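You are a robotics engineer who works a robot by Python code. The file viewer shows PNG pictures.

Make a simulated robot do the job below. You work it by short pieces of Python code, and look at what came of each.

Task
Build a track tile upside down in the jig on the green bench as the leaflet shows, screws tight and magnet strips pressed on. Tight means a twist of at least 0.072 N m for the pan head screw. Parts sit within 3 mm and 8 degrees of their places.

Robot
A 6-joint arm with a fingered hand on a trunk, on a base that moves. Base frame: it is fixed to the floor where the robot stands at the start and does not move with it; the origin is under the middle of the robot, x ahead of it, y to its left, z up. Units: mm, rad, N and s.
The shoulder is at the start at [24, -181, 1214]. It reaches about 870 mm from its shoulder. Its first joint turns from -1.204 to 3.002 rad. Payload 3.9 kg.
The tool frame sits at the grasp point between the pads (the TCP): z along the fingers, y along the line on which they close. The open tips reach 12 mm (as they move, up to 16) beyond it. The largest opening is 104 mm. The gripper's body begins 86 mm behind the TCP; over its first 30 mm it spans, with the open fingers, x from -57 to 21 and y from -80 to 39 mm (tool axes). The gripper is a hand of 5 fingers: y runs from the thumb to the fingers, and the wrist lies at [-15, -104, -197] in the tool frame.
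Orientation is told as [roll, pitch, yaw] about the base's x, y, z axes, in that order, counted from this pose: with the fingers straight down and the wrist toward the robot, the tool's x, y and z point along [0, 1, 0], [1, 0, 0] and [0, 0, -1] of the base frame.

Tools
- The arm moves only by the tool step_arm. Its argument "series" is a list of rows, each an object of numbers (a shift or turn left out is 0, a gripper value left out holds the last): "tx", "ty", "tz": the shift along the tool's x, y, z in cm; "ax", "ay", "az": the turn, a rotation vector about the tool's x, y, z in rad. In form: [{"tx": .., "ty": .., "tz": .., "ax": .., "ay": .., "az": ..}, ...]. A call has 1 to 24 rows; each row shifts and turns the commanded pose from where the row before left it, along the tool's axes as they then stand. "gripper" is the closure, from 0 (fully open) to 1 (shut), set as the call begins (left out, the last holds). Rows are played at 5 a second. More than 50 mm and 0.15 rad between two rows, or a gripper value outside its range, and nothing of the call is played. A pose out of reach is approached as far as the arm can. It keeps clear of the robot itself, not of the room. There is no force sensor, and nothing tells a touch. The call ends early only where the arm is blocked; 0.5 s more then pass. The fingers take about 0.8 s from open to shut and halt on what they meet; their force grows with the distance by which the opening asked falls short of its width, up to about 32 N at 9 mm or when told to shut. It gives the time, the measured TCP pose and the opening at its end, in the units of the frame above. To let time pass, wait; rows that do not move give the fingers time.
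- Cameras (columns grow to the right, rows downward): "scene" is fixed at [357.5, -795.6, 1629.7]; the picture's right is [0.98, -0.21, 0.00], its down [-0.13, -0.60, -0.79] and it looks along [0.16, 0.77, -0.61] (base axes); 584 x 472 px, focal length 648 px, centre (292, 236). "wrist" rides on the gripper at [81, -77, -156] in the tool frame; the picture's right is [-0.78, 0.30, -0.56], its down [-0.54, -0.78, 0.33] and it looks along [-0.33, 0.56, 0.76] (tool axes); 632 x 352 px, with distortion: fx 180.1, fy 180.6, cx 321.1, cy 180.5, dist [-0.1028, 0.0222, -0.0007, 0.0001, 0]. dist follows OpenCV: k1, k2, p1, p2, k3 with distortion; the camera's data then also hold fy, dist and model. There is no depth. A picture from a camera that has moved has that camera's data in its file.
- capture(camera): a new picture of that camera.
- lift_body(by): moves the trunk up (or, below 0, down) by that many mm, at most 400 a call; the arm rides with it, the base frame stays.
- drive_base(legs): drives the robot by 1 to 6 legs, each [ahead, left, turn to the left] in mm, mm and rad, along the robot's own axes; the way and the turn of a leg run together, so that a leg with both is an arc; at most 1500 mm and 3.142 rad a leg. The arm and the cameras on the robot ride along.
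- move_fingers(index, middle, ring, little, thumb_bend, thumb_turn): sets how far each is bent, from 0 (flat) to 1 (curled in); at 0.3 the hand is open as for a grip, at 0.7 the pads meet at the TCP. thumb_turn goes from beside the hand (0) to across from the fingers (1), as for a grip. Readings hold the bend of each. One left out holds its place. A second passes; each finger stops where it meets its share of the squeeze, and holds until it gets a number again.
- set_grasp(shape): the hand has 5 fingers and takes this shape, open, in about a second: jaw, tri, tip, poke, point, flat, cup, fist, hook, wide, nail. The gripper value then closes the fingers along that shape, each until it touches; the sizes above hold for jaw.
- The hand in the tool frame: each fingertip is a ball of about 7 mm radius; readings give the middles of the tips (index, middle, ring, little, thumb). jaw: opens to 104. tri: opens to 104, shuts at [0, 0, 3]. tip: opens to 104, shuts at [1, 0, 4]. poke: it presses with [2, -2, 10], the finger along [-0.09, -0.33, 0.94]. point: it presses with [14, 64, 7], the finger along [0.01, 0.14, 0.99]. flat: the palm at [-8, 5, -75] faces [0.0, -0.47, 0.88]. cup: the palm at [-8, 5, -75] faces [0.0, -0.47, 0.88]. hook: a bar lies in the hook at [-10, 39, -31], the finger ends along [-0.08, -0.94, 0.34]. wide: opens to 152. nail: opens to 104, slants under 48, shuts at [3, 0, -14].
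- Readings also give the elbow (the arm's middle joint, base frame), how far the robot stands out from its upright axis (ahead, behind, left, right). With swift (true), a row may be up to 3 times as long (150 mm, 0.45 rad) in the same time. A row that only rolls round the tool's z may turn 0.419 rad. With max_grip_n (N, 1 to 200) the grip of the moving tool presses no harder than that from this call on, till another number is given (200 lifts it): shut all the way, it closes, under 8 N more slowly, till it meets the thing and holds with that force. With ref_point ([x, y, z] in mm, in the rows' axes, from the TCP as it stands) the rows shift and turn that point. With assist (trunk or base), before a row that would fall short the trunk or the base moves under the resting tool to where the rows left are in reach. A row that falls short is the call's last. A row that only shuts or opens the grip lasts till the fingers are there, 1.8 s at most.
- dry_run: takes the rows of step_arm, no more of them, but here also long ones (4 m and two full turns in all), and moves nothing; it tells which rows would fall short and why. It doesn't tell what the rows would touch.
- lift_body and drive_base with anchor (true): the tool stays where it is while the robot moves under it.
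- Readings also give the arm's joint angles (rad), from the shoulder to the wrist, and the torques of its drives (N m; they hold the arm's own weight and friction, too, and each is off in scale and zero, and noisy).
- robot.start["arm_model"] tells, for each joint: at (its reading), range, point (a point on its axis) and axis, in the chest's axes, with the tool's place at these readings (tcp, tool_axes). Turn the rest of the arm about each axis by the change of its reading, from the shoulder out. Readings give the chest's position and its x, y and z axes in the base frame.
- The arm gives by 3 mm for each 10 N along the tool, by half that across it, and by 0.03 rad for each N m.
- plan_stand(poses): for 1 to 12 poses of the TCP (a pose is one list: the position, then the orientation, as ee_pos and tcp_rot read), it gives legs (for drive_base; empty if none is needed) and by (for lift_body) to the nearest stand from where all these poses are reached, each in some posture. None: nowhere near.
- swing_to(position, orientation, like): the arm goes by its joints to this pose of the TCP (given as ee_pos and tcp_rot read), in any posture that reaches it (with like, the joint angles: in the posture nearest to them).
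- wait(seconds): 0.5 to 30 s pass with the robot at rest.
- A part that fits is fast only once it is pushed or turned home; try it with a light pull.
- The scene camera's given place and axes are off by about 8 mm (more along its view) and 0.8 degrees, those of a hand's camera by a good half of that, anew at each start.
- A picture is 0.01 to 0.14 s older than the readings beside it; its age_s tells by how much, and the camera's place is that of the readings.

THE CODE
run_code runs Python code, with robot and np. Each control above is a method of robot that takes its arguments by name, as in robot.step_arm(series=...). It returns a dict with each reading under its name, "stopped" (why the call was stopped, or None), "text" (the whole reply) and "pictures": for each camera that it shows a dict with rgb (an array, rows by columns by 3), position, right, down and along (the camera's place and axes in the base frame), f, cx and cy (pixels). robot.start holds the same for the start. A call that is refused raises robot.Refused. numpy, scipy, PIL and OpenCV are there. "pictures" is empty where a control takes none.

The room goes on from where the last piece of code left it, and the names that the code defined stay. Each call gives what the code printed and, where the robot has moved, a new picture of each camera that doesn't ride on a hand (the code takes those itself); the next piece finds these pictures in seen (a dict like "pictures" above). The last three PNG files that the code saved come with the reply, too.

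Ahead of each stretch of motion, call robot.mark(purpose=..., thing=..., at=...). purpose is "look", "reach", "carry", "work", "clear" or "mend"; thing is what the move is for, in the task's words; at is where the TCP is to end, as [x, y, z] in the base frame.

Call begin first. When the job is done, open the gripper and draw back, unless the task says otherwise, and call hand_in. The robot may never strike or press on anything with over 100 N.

Request:
begin()

```text
The code runs in /workdir/runs/start0.
time: 0.0
ee_pos: [393.1, -500.3, 1236.1]
tcp_rot: [0.0, 0.0, 0.001]
opening: 103.8
shape: jaw
bend: [0.3, 0.3, 0.3, 0.3, 0.3, 0.97]
fingertips: [[5.4, 57.8, 2.4], [-10.7, 59.2, 4.1], [-27.9, 59.2, 0.3], [-42.3, 56.5, -19.1], [-0.3, -59.3, 3.0]]
joint angles: [0.71, 1.625, 0.0, 1.873, 1.623, -1.569, 0.3]
joint torques: [6.38, 17.69, 0.98, -1.19, -1.27, 0.68, 0.15]
elbow: [34.3, -514.8, 1244.6]
trunk travel left (down, up): [-319.0, 138.0]
robot x, y, heading: [0.7, -2.8, 0.001]
stands out: [470.0, 284.0, 284.0, 579.0]
chest position: [-15.0, -5.0, 1215.0]
chest axes: [[0.9987, 0.0002, -0.0519], [0.0, 1.0, 0.0042], [0.0519, -0.0042, 0.9986]]
at 0 s; pictures: scene
```

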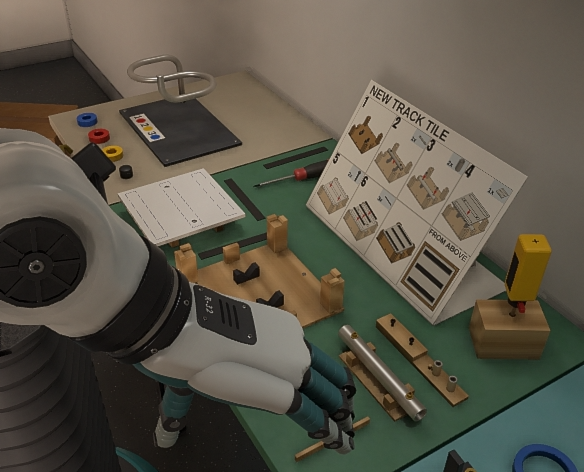

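```python
import numpy as np, cv2, json
from PIL import Image
print(robot.start.keys())
for k,v in robot.start.items():
    if k!='pictures': print(k, v)
p=robot.start['pictures']
for k in p:
    print(k,{a:(b if a!='rgb' else b.shape) for a,b in p[k].items()})
s=p['scene']['rgb']
Image.fromarray(s).resize((584*3,472*3),Image.LANCZOS).save('s0.png')
w=robot.capture(camera='wrist')
print(w.keys())
print(w['text'])
pw=w['pictures']['wrist']
print({a:(b if a!='rgb' else b.shape) for a,b in pw.items()})
Image.fromarray(pw['rgb']).resize((632*2,352*2),Image.LANCZOS).save('w0.png')
```

```text
dict_keys(['stopped', 'text', 'time', 'ee_pos', 'tcp_rot', 'opening', 'shape', 'bend', 'fingertips', 'joint angles', 'joint torques', 'elbow', 'trunk travel left (down, up)', 'robot x, y, heading', 'stands out', 'chest position', 'chest axes', 'pictures', 'arm_model'])
stopped None
text time: 0.0
ee_pos: [393.1, -500.3, 1236.1]
tcp_rot: [0.0, 0.0, 0.001]
opening: 103.8
shape: jaw
bend: [0.3, 0.3, 0.3, 0.3, 0.3, 0.97]
fingertips: [[5.4, 57.8, 2.4], [-10.7, 59.2, 4.1], [-27.9, 59.2, 0.3], [-42.3, 56.5, -19.1], [-0.3, -59.3, 3.0]]
joint angles: [0.71, 1.625, 0.0, 1.873, 1.623, -1.569, 0.3]
joint torques: [6.38, 17.69, 0.98, -1.19, -1.27, 0.68, 0.15]
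elbow: [34.3, -514.8, 1244.6]
trunk travel left (down, up): [-319.0, 138.0]
robot x, y, heading: [0.7, -2.8, 0.001]
stands out: [470.0, 284.0, 284.0, 579.0]
chest position: [-15.0, -5.0, 1215.0]
chest axes: [[0.9987, 0.0002, -0.0519], [0.0, 1.0, 0.0042], [0.0519, -0.0042, 0.9986]]
time 0.0
ee_pos [393.1, -500.3, 1236.1]
tcp_rot [0.0, 0.0, 0.001]
opening 103.8
shape jaw
bend [0.3, 0.3, 0.3, 0.3, 0.3, 0.97]
fingertips [[5.4, 57.8, 2.4], [-10.7, 59.2, 4.1], [-27.9, 59.2, 0.3], [-42.3, 56.5, -19.1], [-0.3, -59.3, 3.0]]
joint angles [0.71, 1.625, 0.0, 1.873, 1.623, -1.569, 0.3]
joint torques [6.38, 17.69, 0.98, -1.19, -1.27, 0.68, 0.15]
elbow [34.3, -514.8, 1244.6]
trunk travel left (down, up) [-319.0, 138.0]
robot x, y, heading [0.7, -2.8, 0.001]
stands out [470.0, 284.0, 284.0, 579.0]
chest position [-15.0, -5.0, 1215.0]
chest axes [[0.9987, 0.0002, -0.0519], [0.0, 1.0, 0.0042], [0.0519, -0.0042, 0.9986]]
arm_model {'at': [0.71105, 1.62473, 0.0, 1.87344, 1.62385, -1.56835, 0.3002], 'range': [[-1.15192, 2.96706], [-0.40143, 2.56563], [0.0, 0.0], [0.03491, 2.51327], [-2.86234, 2.86234], [-2.00713, 2.00713], [-3.00197, 3.00197]], 'point': [[39.6, -106.5, 1.5], [39.6, -176.2, 1.8], [36.1, -275.3, 6.3], [50.5, -506.5, 36.2], [127.4, -505.9, 102.4], [292.5, -503.0, 240.2], [327.9, -503.3, 198.1]], 'axis': [[-0.0002, -1.0, 0.0042], [-0.7575, -0.0026, -0.6528], [0.0, 0.0, 0.0], [-0.6518, 0.0572, 0.7562], [0.7337, 0.3, 0.6097], [0.2263, -0.9539, 0.197], [0.6425, -0.0058, -0.7663]], 'slides': [False, False, False, False, False, False, False], 'tcp': [407.1, -489.4, 48.6], 'tool_axes': [[0.0003, 1.0, -0.0074], [0.9987, 0.0001, 0.0519], [0.0519, -0.0074, -0.9986]]}
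scene {'position': array([ 357.5, -795.6, 1629.7]), 'right': array([ 0.9787, -0.2052,  0.    ]), 'down': array([-0.1256, -0.5993, -0.7906]), 'along': array([ 0.1622,  0.7738, -0.6123]), 'f': 648.4, 'cx': 292.0, 'cy': 236.0, 'age_s': 0.041, 'rgb': (472, 584, 3)}
wrist {'position': array([ 314.9, -419.1, 1392.2]), 'right': array([ 0.2967, -0.7764,  0.5561]), 'down': array([-0.7763, -0.5351, -0.3331]), 'along': array([ 0.5562, -0.3329, -0.7614]), 'f': 180.1, 'cx': 321.1, 'cy': 180.5, 'fy': 180.6, 'dist': array([-1.028e-01,  2.220e-02, -7.000e-04,  1.000e-04,  0.000e+00]), 'model': 'radial', 'age_s': 0.044, 'rgb': (352, 632, 3)}
dict_keys(['stopped', 'text', 'taken', 'pictures'])
taken
{'position': array([ 314.9, -419.1, 1392.2]), 'right': array([ 0.2967, -0.7764,  0.5561]), 'down': array([-0.7763, -0.5351, -0.3331]), 'along': array([ 0.5562, -0.3329, -0.7614]), 'f': 180.1, 'cx': 321.1, 'cy': 180.5, 'fy': 180.6, 'dist': array([-1.028e-01,  2.220e-02, -7.000e-04,  1.000e-04,  0.000e+00]), 'model': 'radial', 'age_s': 0.044, 'rgb': (352, 632, 3)}
at 0 s; pictures: s0.png, w0.png
```

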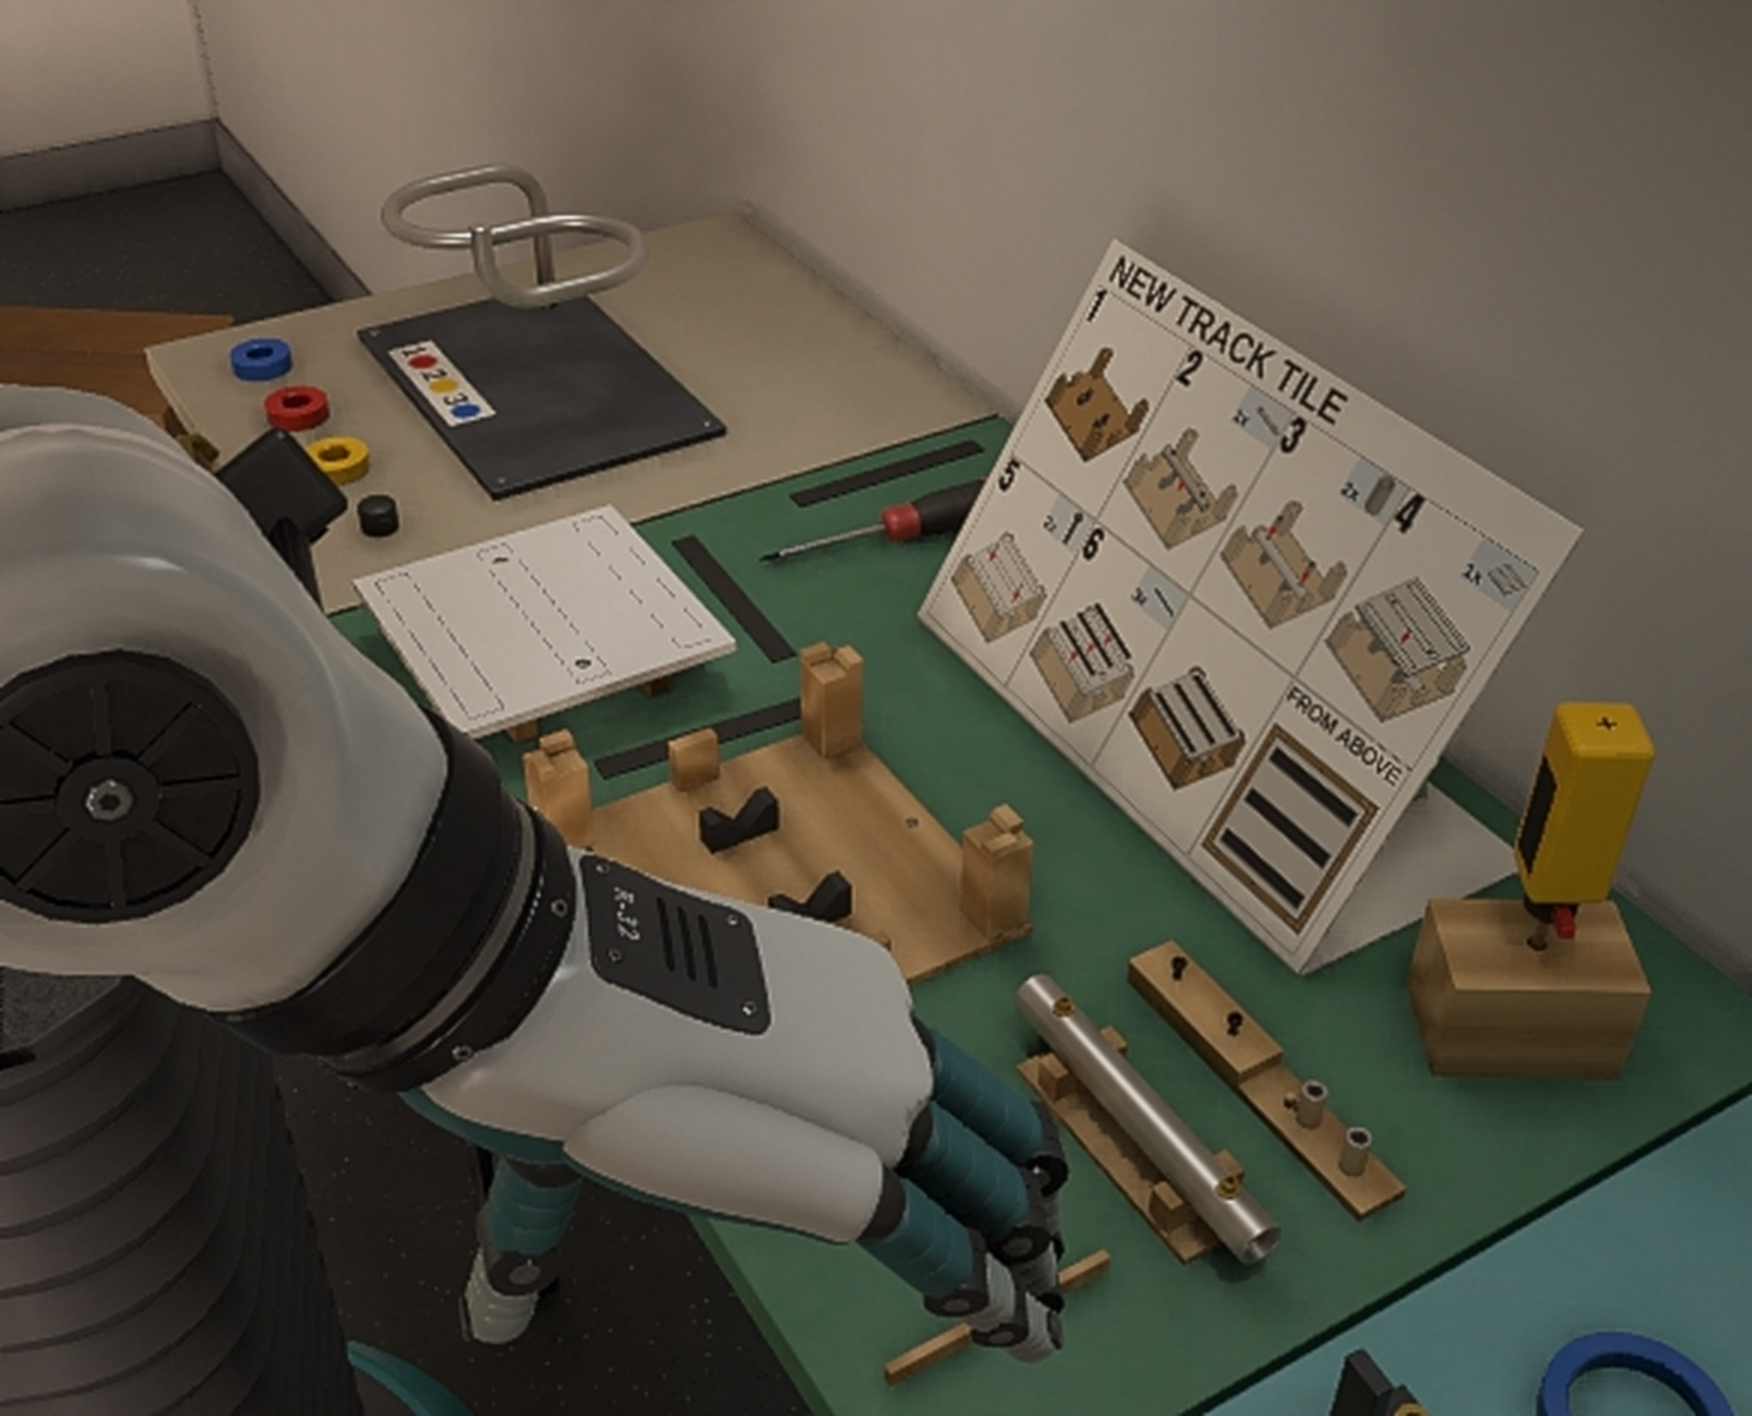

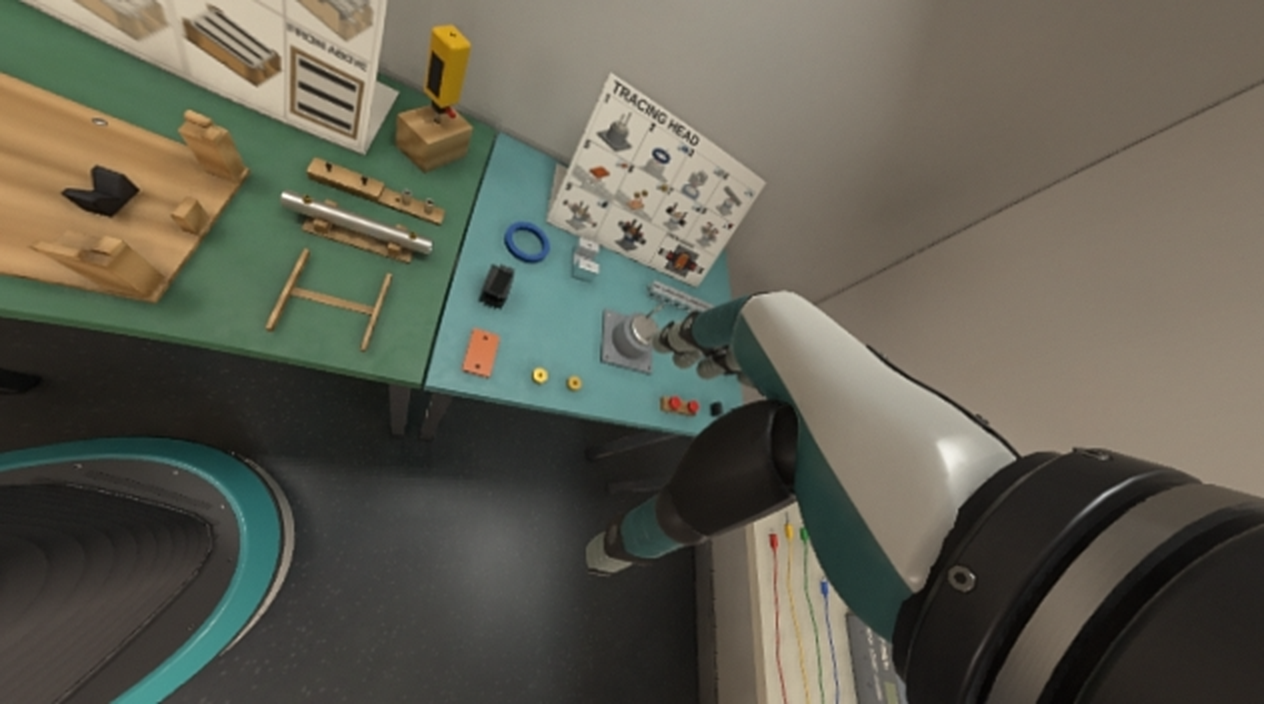

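```python
ims=[robot.capture(camera='scene')['pictures']['scene']['rgb'].astype(float) for i in range(8)]
print([np.abs(ims[0]-i).mean() for i in ims])
S0=np.mean(ims,0)
src=np.float32([[1115,240],[1582,528],[1302,973],[918,615]])/3-1/3
dst=np.float32([[0,0],[1600,0],[1600,1200],[0,1200]])
H=cv2.getPerspectiveTransform(src,dst)
L=cv2.warpPerspective(S0.astype(np.float32),H,(1600,1200),flags=cv2.INTER_CUBIC)
Image.fromarray(np.clip(L*1.4,0,255).astype(np.uint8)).save('leaf.png')
def zoom(img,x0,y0,x1,y1,k,name,gain=1.0):
    c=np.clip(np.asarray(img,float)[y0:y1,x0:x1]*gain,0,255).astype(np.uint8)
    Image.fromarray(c).resize(((x1-x0)*k,(y1-y0)*k),Image.BICUBIC).save(name)
zoom(S0,320,220,570,440,6,'z1.png',1.3)
zoom(S0,110,130,360,340,6,'z2.png',1.3)
```

```text
[np.float64(0.0), np.float64(0.8006539741506076), np.float64(0.799929620385419), np.float64(0.7985135631917034), np.float64(0.8012997252534634), np.float64(0.7996006984753502), np.float64(0.7973961961148518), np.float64(0.8000952906121818)]
at 0 s; pictures: leaf.png, z1.png, z2.png
```

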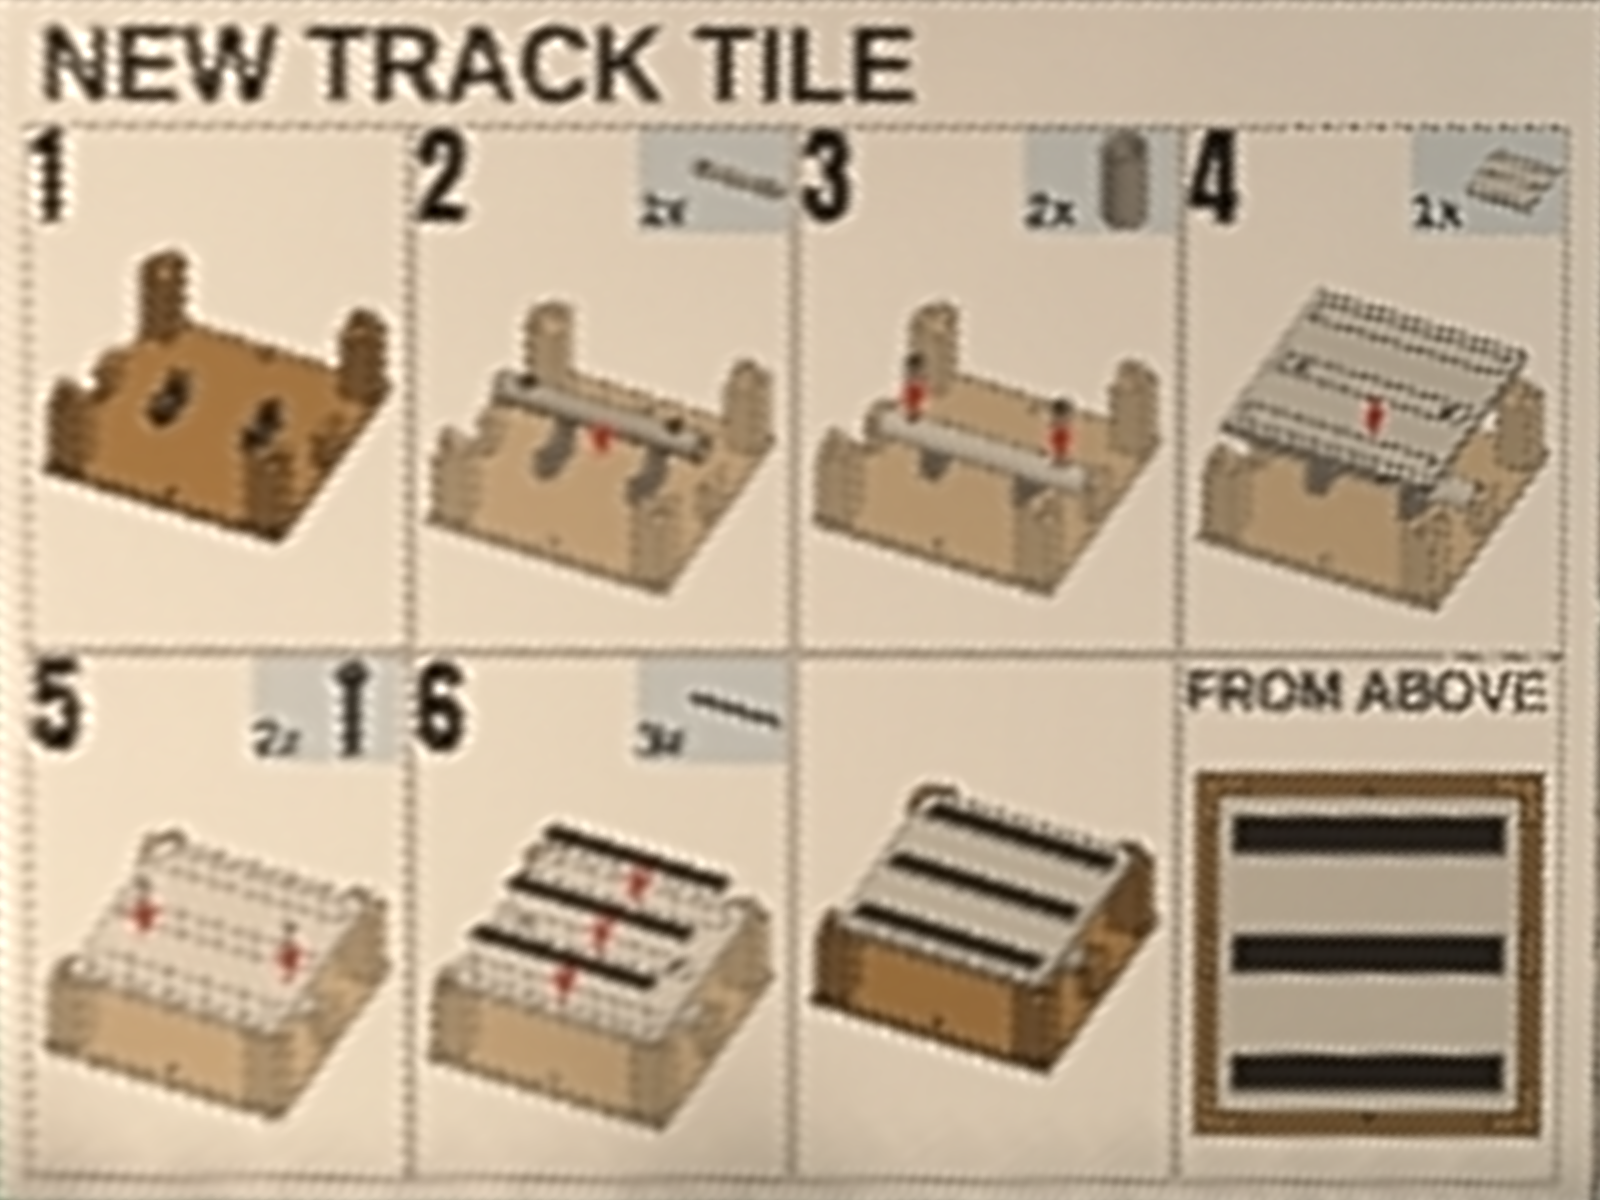

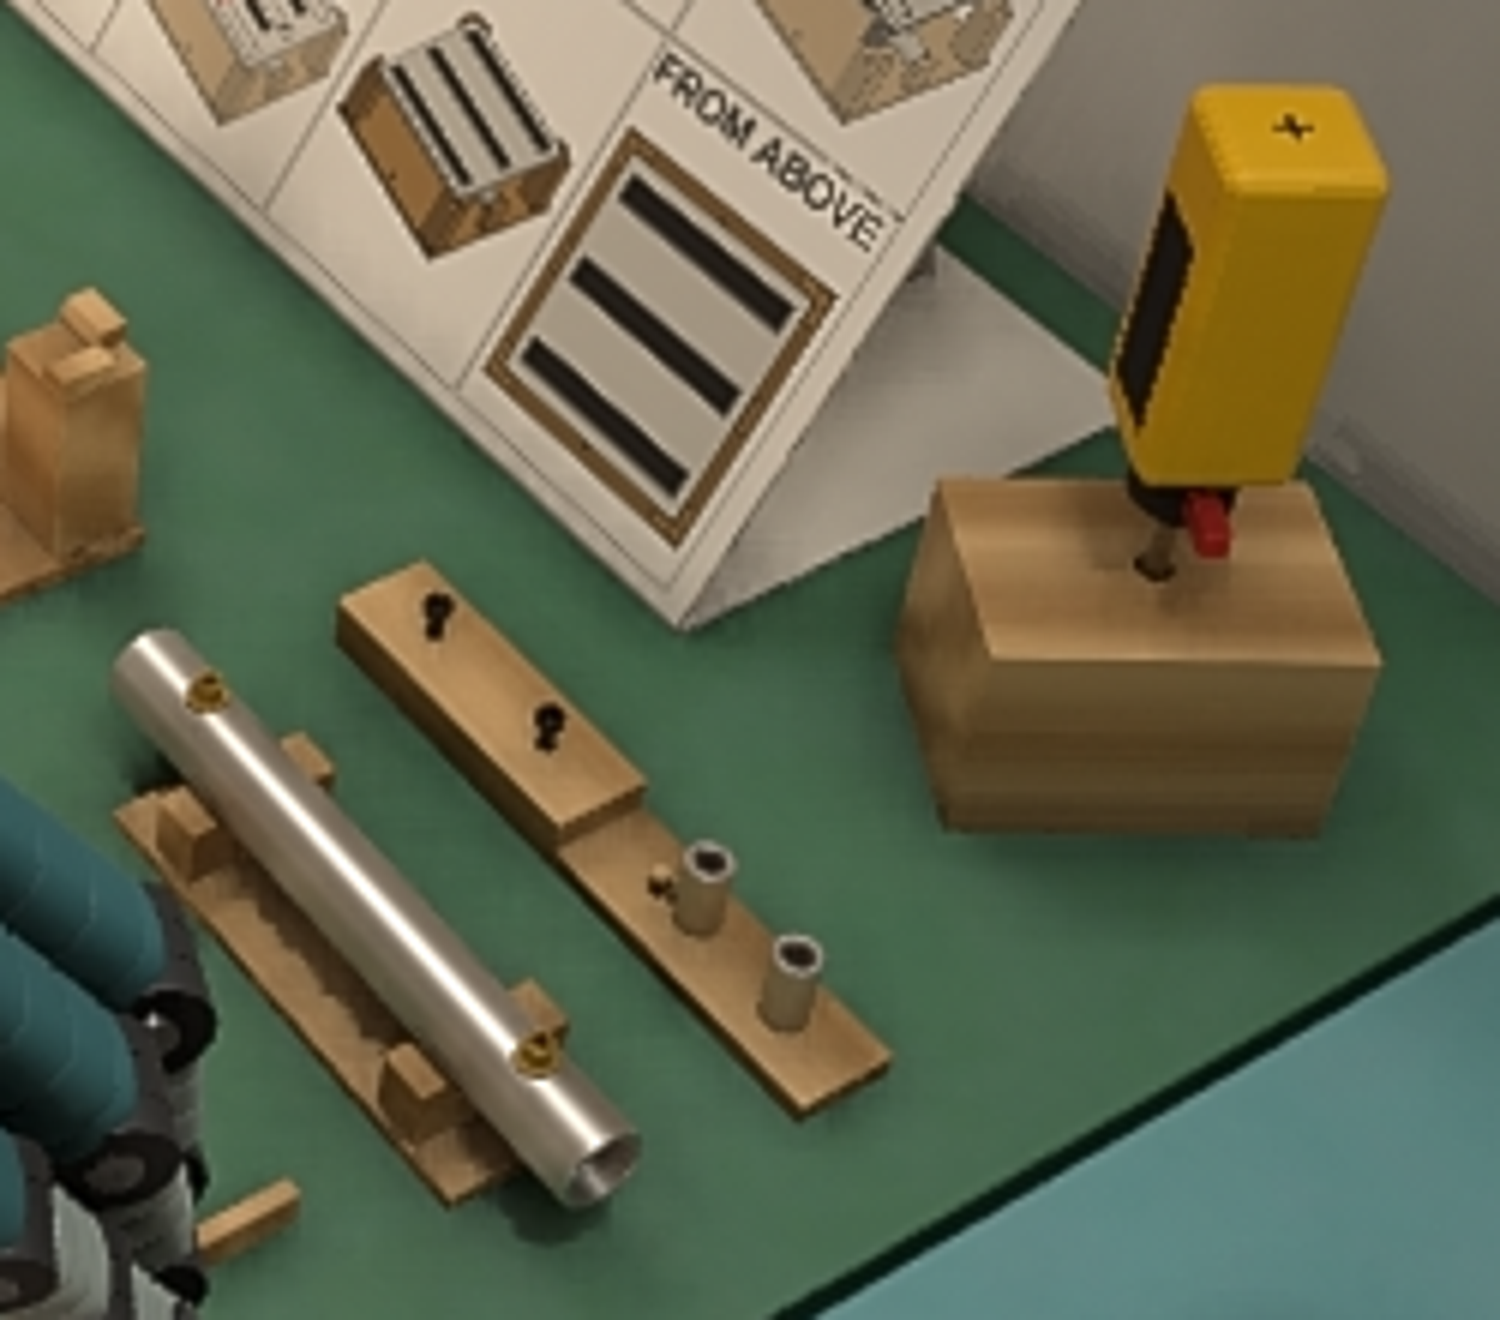

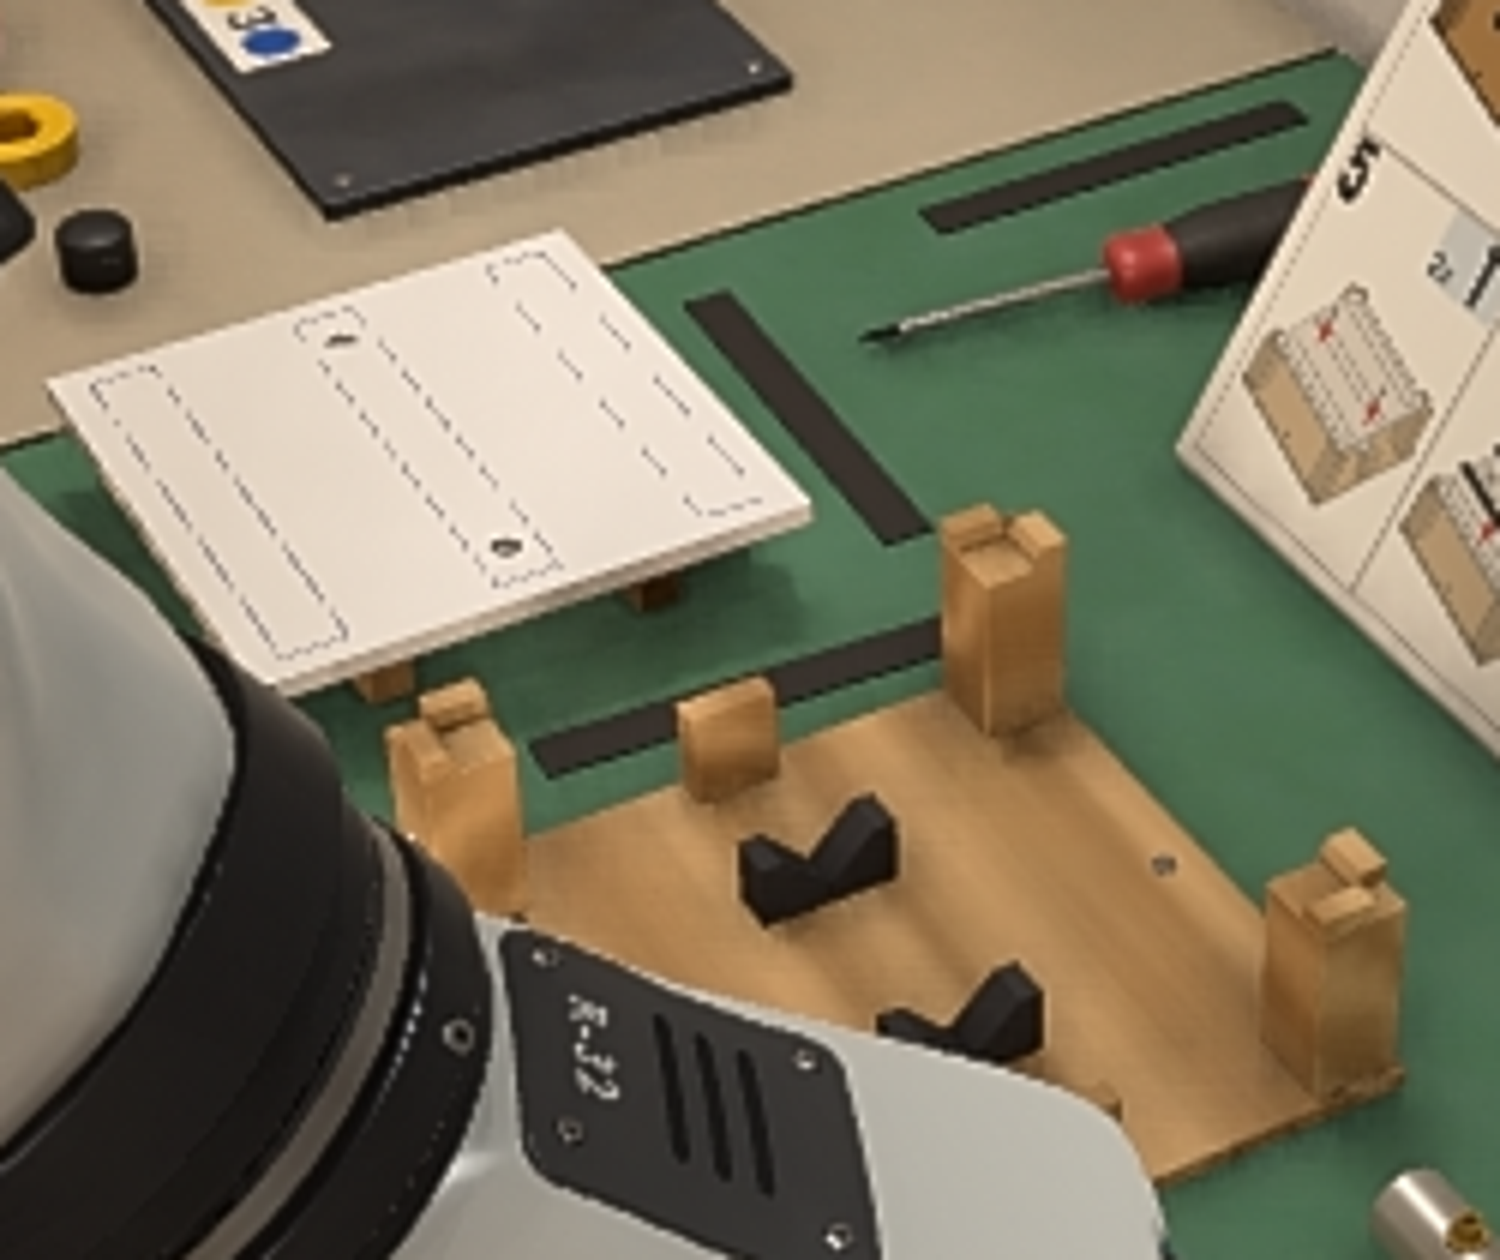

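```python
def grab(cam,n=6):
    ps=[robot.capture(camera=cam)['pictures'][cam] for i in range(n)]
    d=dict(ps[-1]); d['rgb']=np.mean([p['rgb'].astype(float) for p in ps],0)
    return d
W0=grab('wrist'); SC=grab('scene')
def zoomg(img,x0,y0,x1,y1,k,name,gain=1.0,step=10,pts=None,gamma=1.0):
    if isinstance(img,dict): img=img['rgb']
    img=np.asarray(img,np.float32)
    M=np.float32([[k,0,(-x0+0.5)*k-0.5],[0,k,(-y0+0.5)*k-0.5]])
    c=cv2.warpAffine(img,M,(int((x1-x0)*k),int((y1-y0)*k)),flags=cv2.INTER_CUBIC)
    c=np.clip(255*(np.clip(c,0,255)/255)**gamma*gain,0,255).astype(np.uint8).copy()
    if step:
      for x in range(int(np.ceil(x0/step))*step,x1,step):
        X=int(round((x-x0+0.5)*k)); cv2.line(c,(X,0),(X,8),(0,255,255),1); cv2.putText(c,str(x),(X-12,20),0,0.4,(0,255,255),1)
        for y in range(int(np.ceil(y0/step))*step,y1,step):
            Y=int(round((y-y0+0.5)*k)); cv2.circle(c,(X,Y),1,(0,255,255),-1)
      for y in range(int(np.ceil(y0/step))*step,y1,step):
        Y=int(round((y-y0+0.5)*k)); cv2.line(c,(0,Y),(8,Y),(0,255,255),1); cv2.putText(c,str(y),(10,Y+4),0,0.4,(0,255,255),1)
    if pts is not None:
        for p in pts:
            X=int(round((p[0]-x0+0.5)*k));Y=int(round((p[1]-y0+0.5)*k))
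            cv2.drawMarker(c,(X,Y),(255,0,255),cv2.MARKER_CROSS,9,1)
    if name: Image.fromarray(c).save(name)
    return c
zoomg(W0,120,0,260,140,10,'z1.png',1.2)
zoomg(W0,0,20,210,190,7,'z2.png',1.2)
zoomg(SC,450,220,570,370,10,'z3.png',1.3)
```

```text
at 0 s; pictures: z1.png, z2.png, z3.png
```

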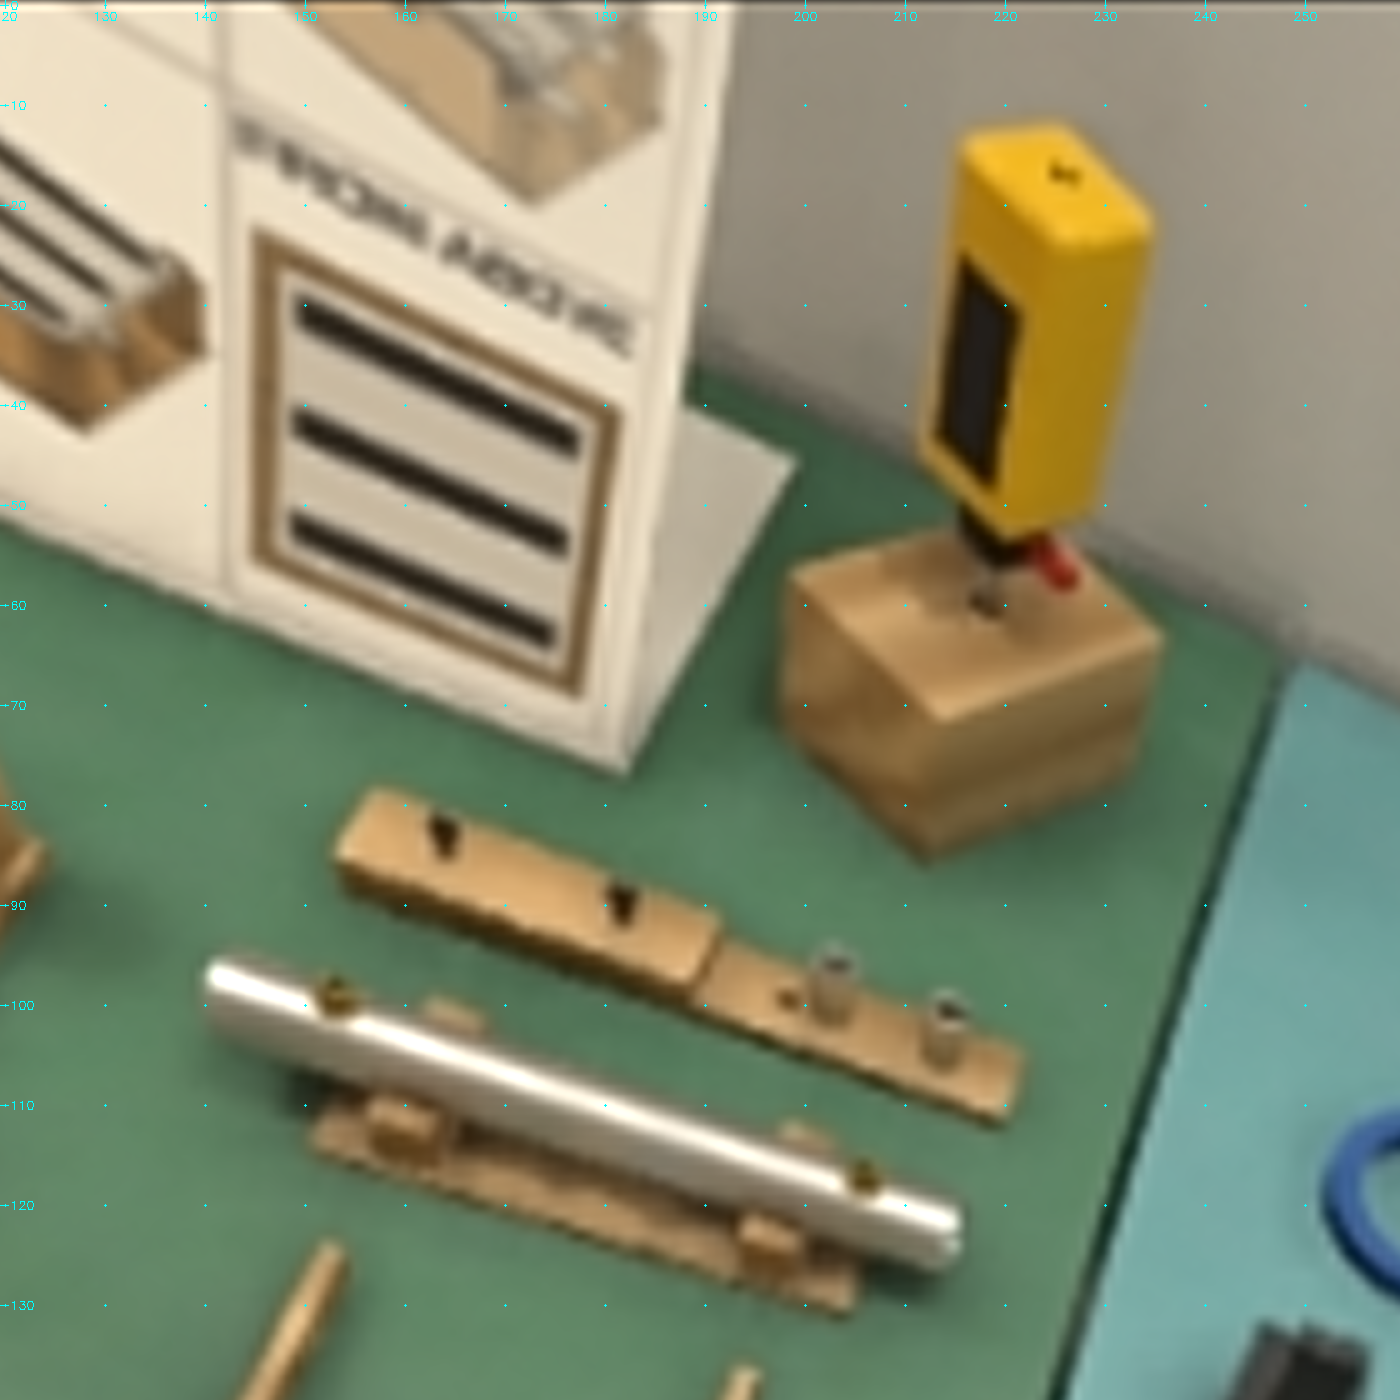

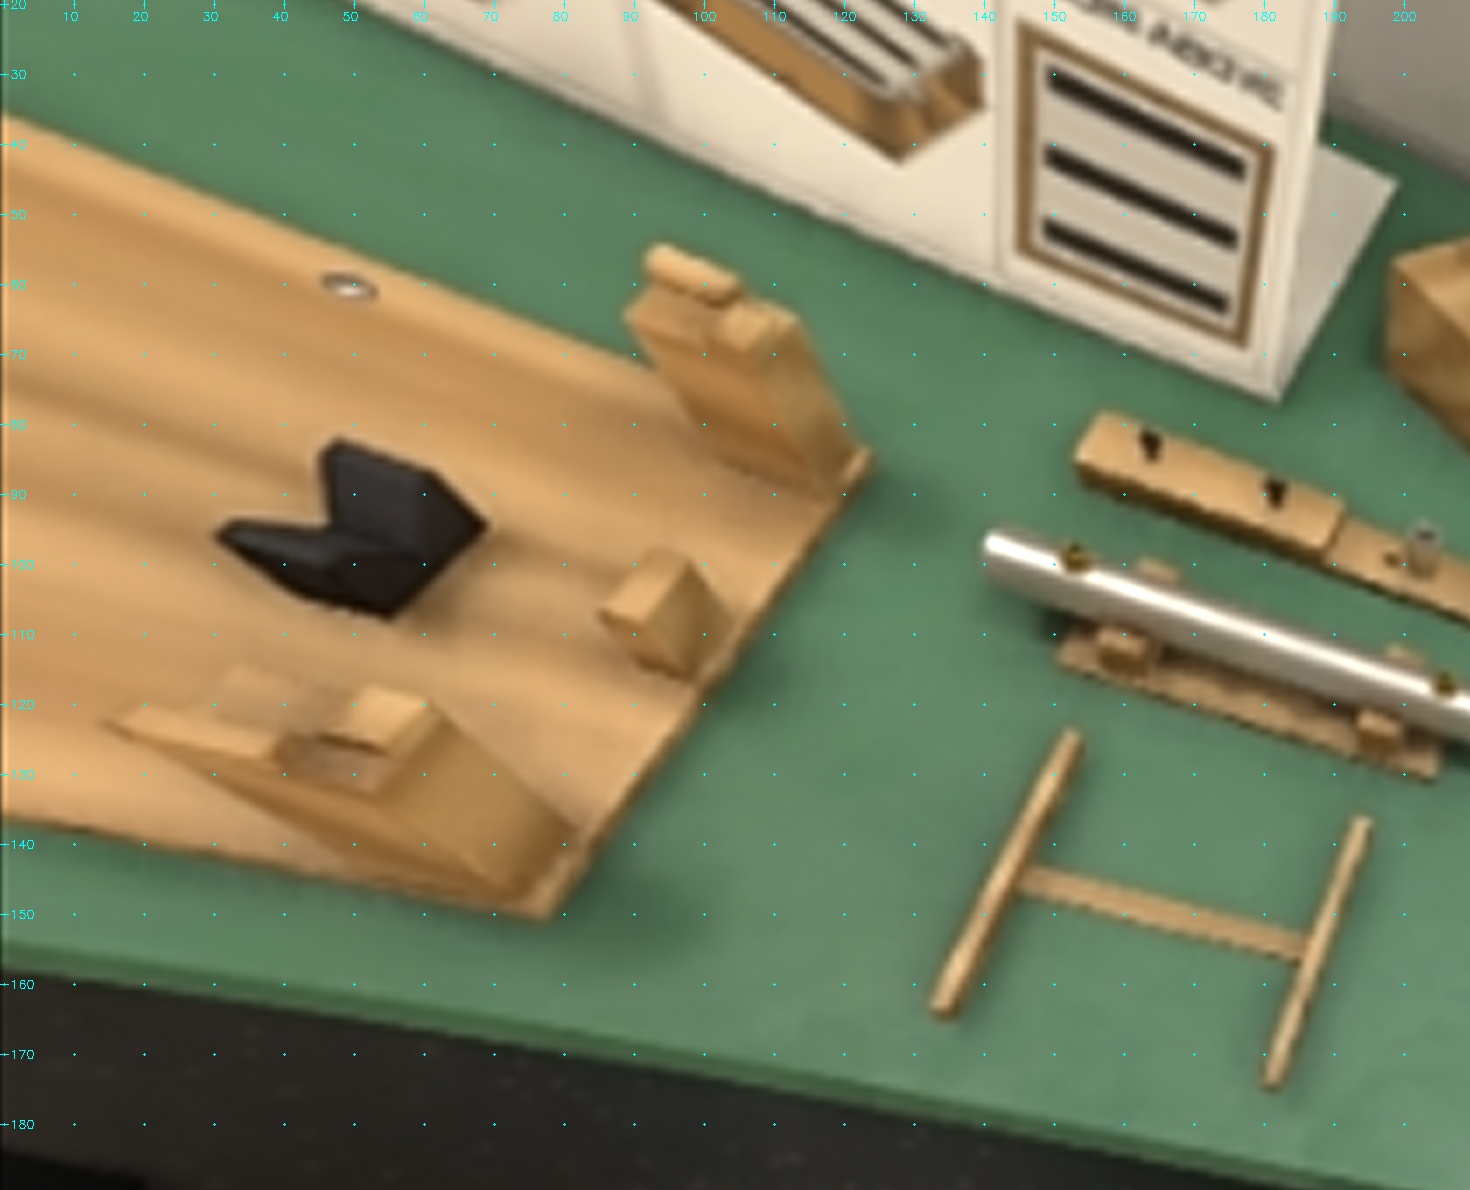

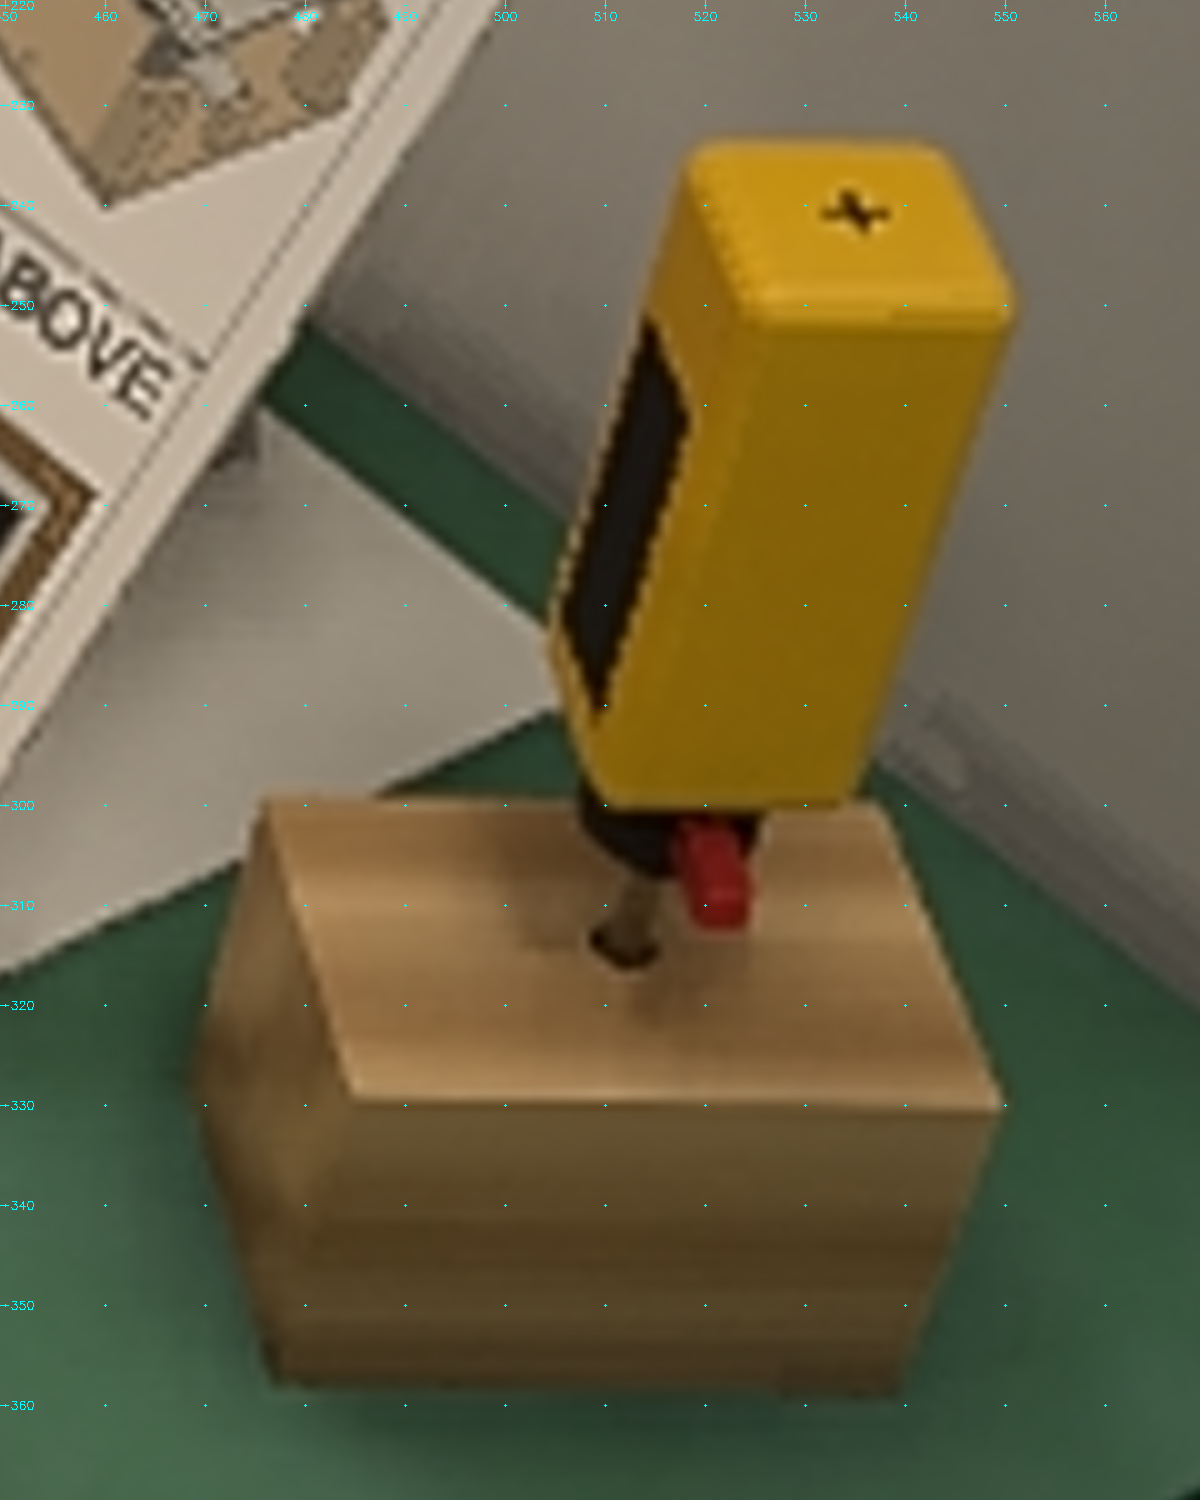

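```python
from scipy.spatial.transform import Rotation as Rot
from scipy.optimize import least_squares
np.set_printoptions(precision=2,suppress=True,linewidth=160)
def camR(c):
    R=np.array([c['right'],c['down'],c['along']],float).T
    u,s,vt=np.linalg.svd(R); return u@vt
def Kd(c):
    K=np.array([[c['f'],0,c['cx']],[0,c.get('fy',c['f']),c['cy']],[0,0,1.]])
    return K,np.array(c.get('dist',np.zeros(5)),float)
def proj(c,P):
    P=np.atleast_2d(np.asarray(P,float)); q=(P-c['position'])@camR(c)
    K,d=Kd(c); x=q[:,0]/q[:,2]; y=q[:,1]/q[:,2]; r2=x*x+y*y
    f=1+d[0]*r2+d[1]*r2**2+d[4]*r2**3
    xd=x*f+2*d[2]*x*y+d[3]*(r2+2*x*x); yd=y*f+d[2]*(r2+2*y*y)+2*d[3]*x*y
    return np.c_[K[0,0]*xd+K[0,2],K[1,1]*yd+K[1,2]]
def ray(c,uv):
    K,d=Kd(c)
    xd=(uv[0]-K[0,2])/K[0,0]; yd=(uv[1]-K[1,2])/K[1,1]; x,y=xd,yd
    for i in range(60):
        r2=x*x+y*y; f=1+d[0]*r2+d[1]*r2**2+d[4]*r2**3
        x=(xd-2*d[2]*x*y-d[3]*(r2+2*x*x))/f; y=(yd-d[2]*(r2+2*y*y)-2*d[3]*x*y)/f
    v=camR(c)@np.array([x,y,1.]); return v/np.linalg.norm(v)
def onz(c,uv,z):
    v=ray(c,uv); return c['position']+v*(z-c['position'][2])/v[2]
def tri(obs):
    A=np.zeros((3,3));b=np.zeros(3)
    for c,uv in obs:
        v=ray(c,uv);M=np.eye(3)-np.outer(v,v);A+=M;b+=M@c['position']
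    P=np.linalg.solve(A,b)
    return P,[proj(c,P)[0]-uv for c,uv in obs]
def z6(x,y,x0,y0,k=6): return (x0+x/k-0.5,y0+y/k-0.5)
pts={
'drv_top':((534.8,240.8),(225.9,16.8)),
'blk_FL':((484.8,329.3),(213.7,71.5)),
'blk_FR':((549.8,330.2),(235.8,63)),
'blk_BL':((475.8,299.2),(198.3,57)),
'blk_FLb':((476.5,358),(212.2,86)),
'hole':((512,314),(218,59.8)),
'leaf':(z6(685,630,320,220),(182,77)),
'nutL':(z6(205,690,320,220),(153,99)),
'nutR':(z6(537,1052,320,220),(205.8,117.4)),
'scrL':(z6(437,606,320,220),(163.7,82.3)),
'scrR':(z6(548,717,320,220),(181.6,89.2)),
'spL':(z6(709,861,320,220),(203.2,96)),
'spR':(z6(797,954,320,220),(214.4,100.4)),
'jigscrew':(z6(1163,866,110,130),(49.2,60.2)),
'jigcorner':(z6(1403,1070,110,130),(124,84.5)),
}
for k,(a,b) in pts.items():
    P,r=tri([(SC,a),(W0,b)]); print(k,P,r)
```

```text
drv_top [ 888.84  -96.51 1013.97] [array([ 0.37, -4.09]), array([0.5 , 2.62])]
blk_FL [ 827.88 -118.86  853.09] [array([ 1.04, -3.26]), array([0.19, 1.77])]
blk_FR [ 934.99 -139.21  851.52] [array([ 1.13, -4.39]), array([0.2 , 2.15])]
blk_BL [845.34 -45.64 849.25] [array([ 0.68, -2.59]), array([0.26, 1.52])]
blk_FLb [ 823.75 -123.1   788.5 ] [array([ 1.28, -3.26]), array([0.12, 1.69])]
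hole [890.4  -92.36 851.29] [array([ 0.93, -3.61]), array([0.25, 1.93])]
leaf [782.3  -30.9  783.39] [array([ 0.71, -1.89]), array([0.15, 1.12])]
nutL [617.86 -68.3  830.13] [array([ 0.88, -1.6 ]), array([0.1 , 1.11])]
nutR [ 667.02 -205.92  829.  ] [array([ 1.35, -2.22]), array([-0.04,  1.26])]
scrL [700.29 -32.23 811.42] [array([ 0.75, -1.76]), array([0.17, 1.15])]
scrR [716.67 -81.88 812.64] [array([ 0.87, -1.94]), array([0.11, 1.17])]
spL [ 740.13 -144.45  817.29] [array([ 1.21, -2.61]), array([0.07, 1.44])]
spR [ 750.78 -180.15  818.54] [array([ 1.43, -2.98]), array([0.03, 1.57])]
jigscrew [579.12 149.77 784.44] [array([ 0.24, -0.55]), array([0.38, 0.62])]
jigcorner [630.39  37.96 787.32] [array([ 0.35, -0.71]), array([0.11, 0.54])]
at 0 s; pictures: none, as the robot has not moved
```

```python
def ortho(c,x0,x1,y0,y1,z,res,name=None,gain=1.3,step=50,pts=None):
    # picture: up = +x, left = +y
    xs=np.arange(x1,x0,-res); ys=np.arange(y1,y0,-res)
    X,Y=np.meshgrid(xs,ys,indexing='ij')
    P=np.c_[X.ravel(),Y.ravel(),np.full(X.size,z)]
    uv=proj(c,P).astype(np.float32)
    q=(P-c['position'])@camR(c)
    bad=(q[:,2]<=0)|(np.hypot(q[:,0],q[:,1])/np.abs(q[:,2])>2.6)
    uv[bad]=-10
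    im=cv2.remap(np.asarray(c['rgb'],np.float32),uv[:,0].reshape(X.shape),uv[:,1].reshape(X.shape),cv2.INTER_CUBIC)
    im=np.clip(im*gain,0,255).astype(np.uint8).copy()
    if step:
      for x in np.arange(np.ceil(x0/step)*step,x1,step):
        r=int(round((x1-x)/res)); cv2.putText(im,'%d'%x,(2,r+4),0,0.4,(0,255,255),1)
        for y in np.arange(np.ceil(y0/step)*step,y1,step):
            cc=int(round((y1-y)/res)); cv2.circle(im,(cc,r),1,(0,255,255),-1)
      for y in np.arange(np.ceil(y0/step)*step,y1,step):
        cc=int(round((y1-y)/res)); cv2.putText(im,'%d'%y,(cc-12,12),0,0.4,(0,255,255),1)
    if pts is not None:
        for p in pts: cv2.drawMarker(im,(int(round((y1-p[1])/res)),int(round((x1-p[0])/res))),(255,0,255),cv2.MARKER_CROSS,9,1)
    if name: Image.fromarray(im).save(name)
    return im
ortho(SC,150,1050,-400,700,780,0.75,'o1.png')
ortho(W0,150,1050,-400,700,780,0.75,'o2.png',gain=1)
```

```text
at 0 s; pictures: o1.png, o2.png
```

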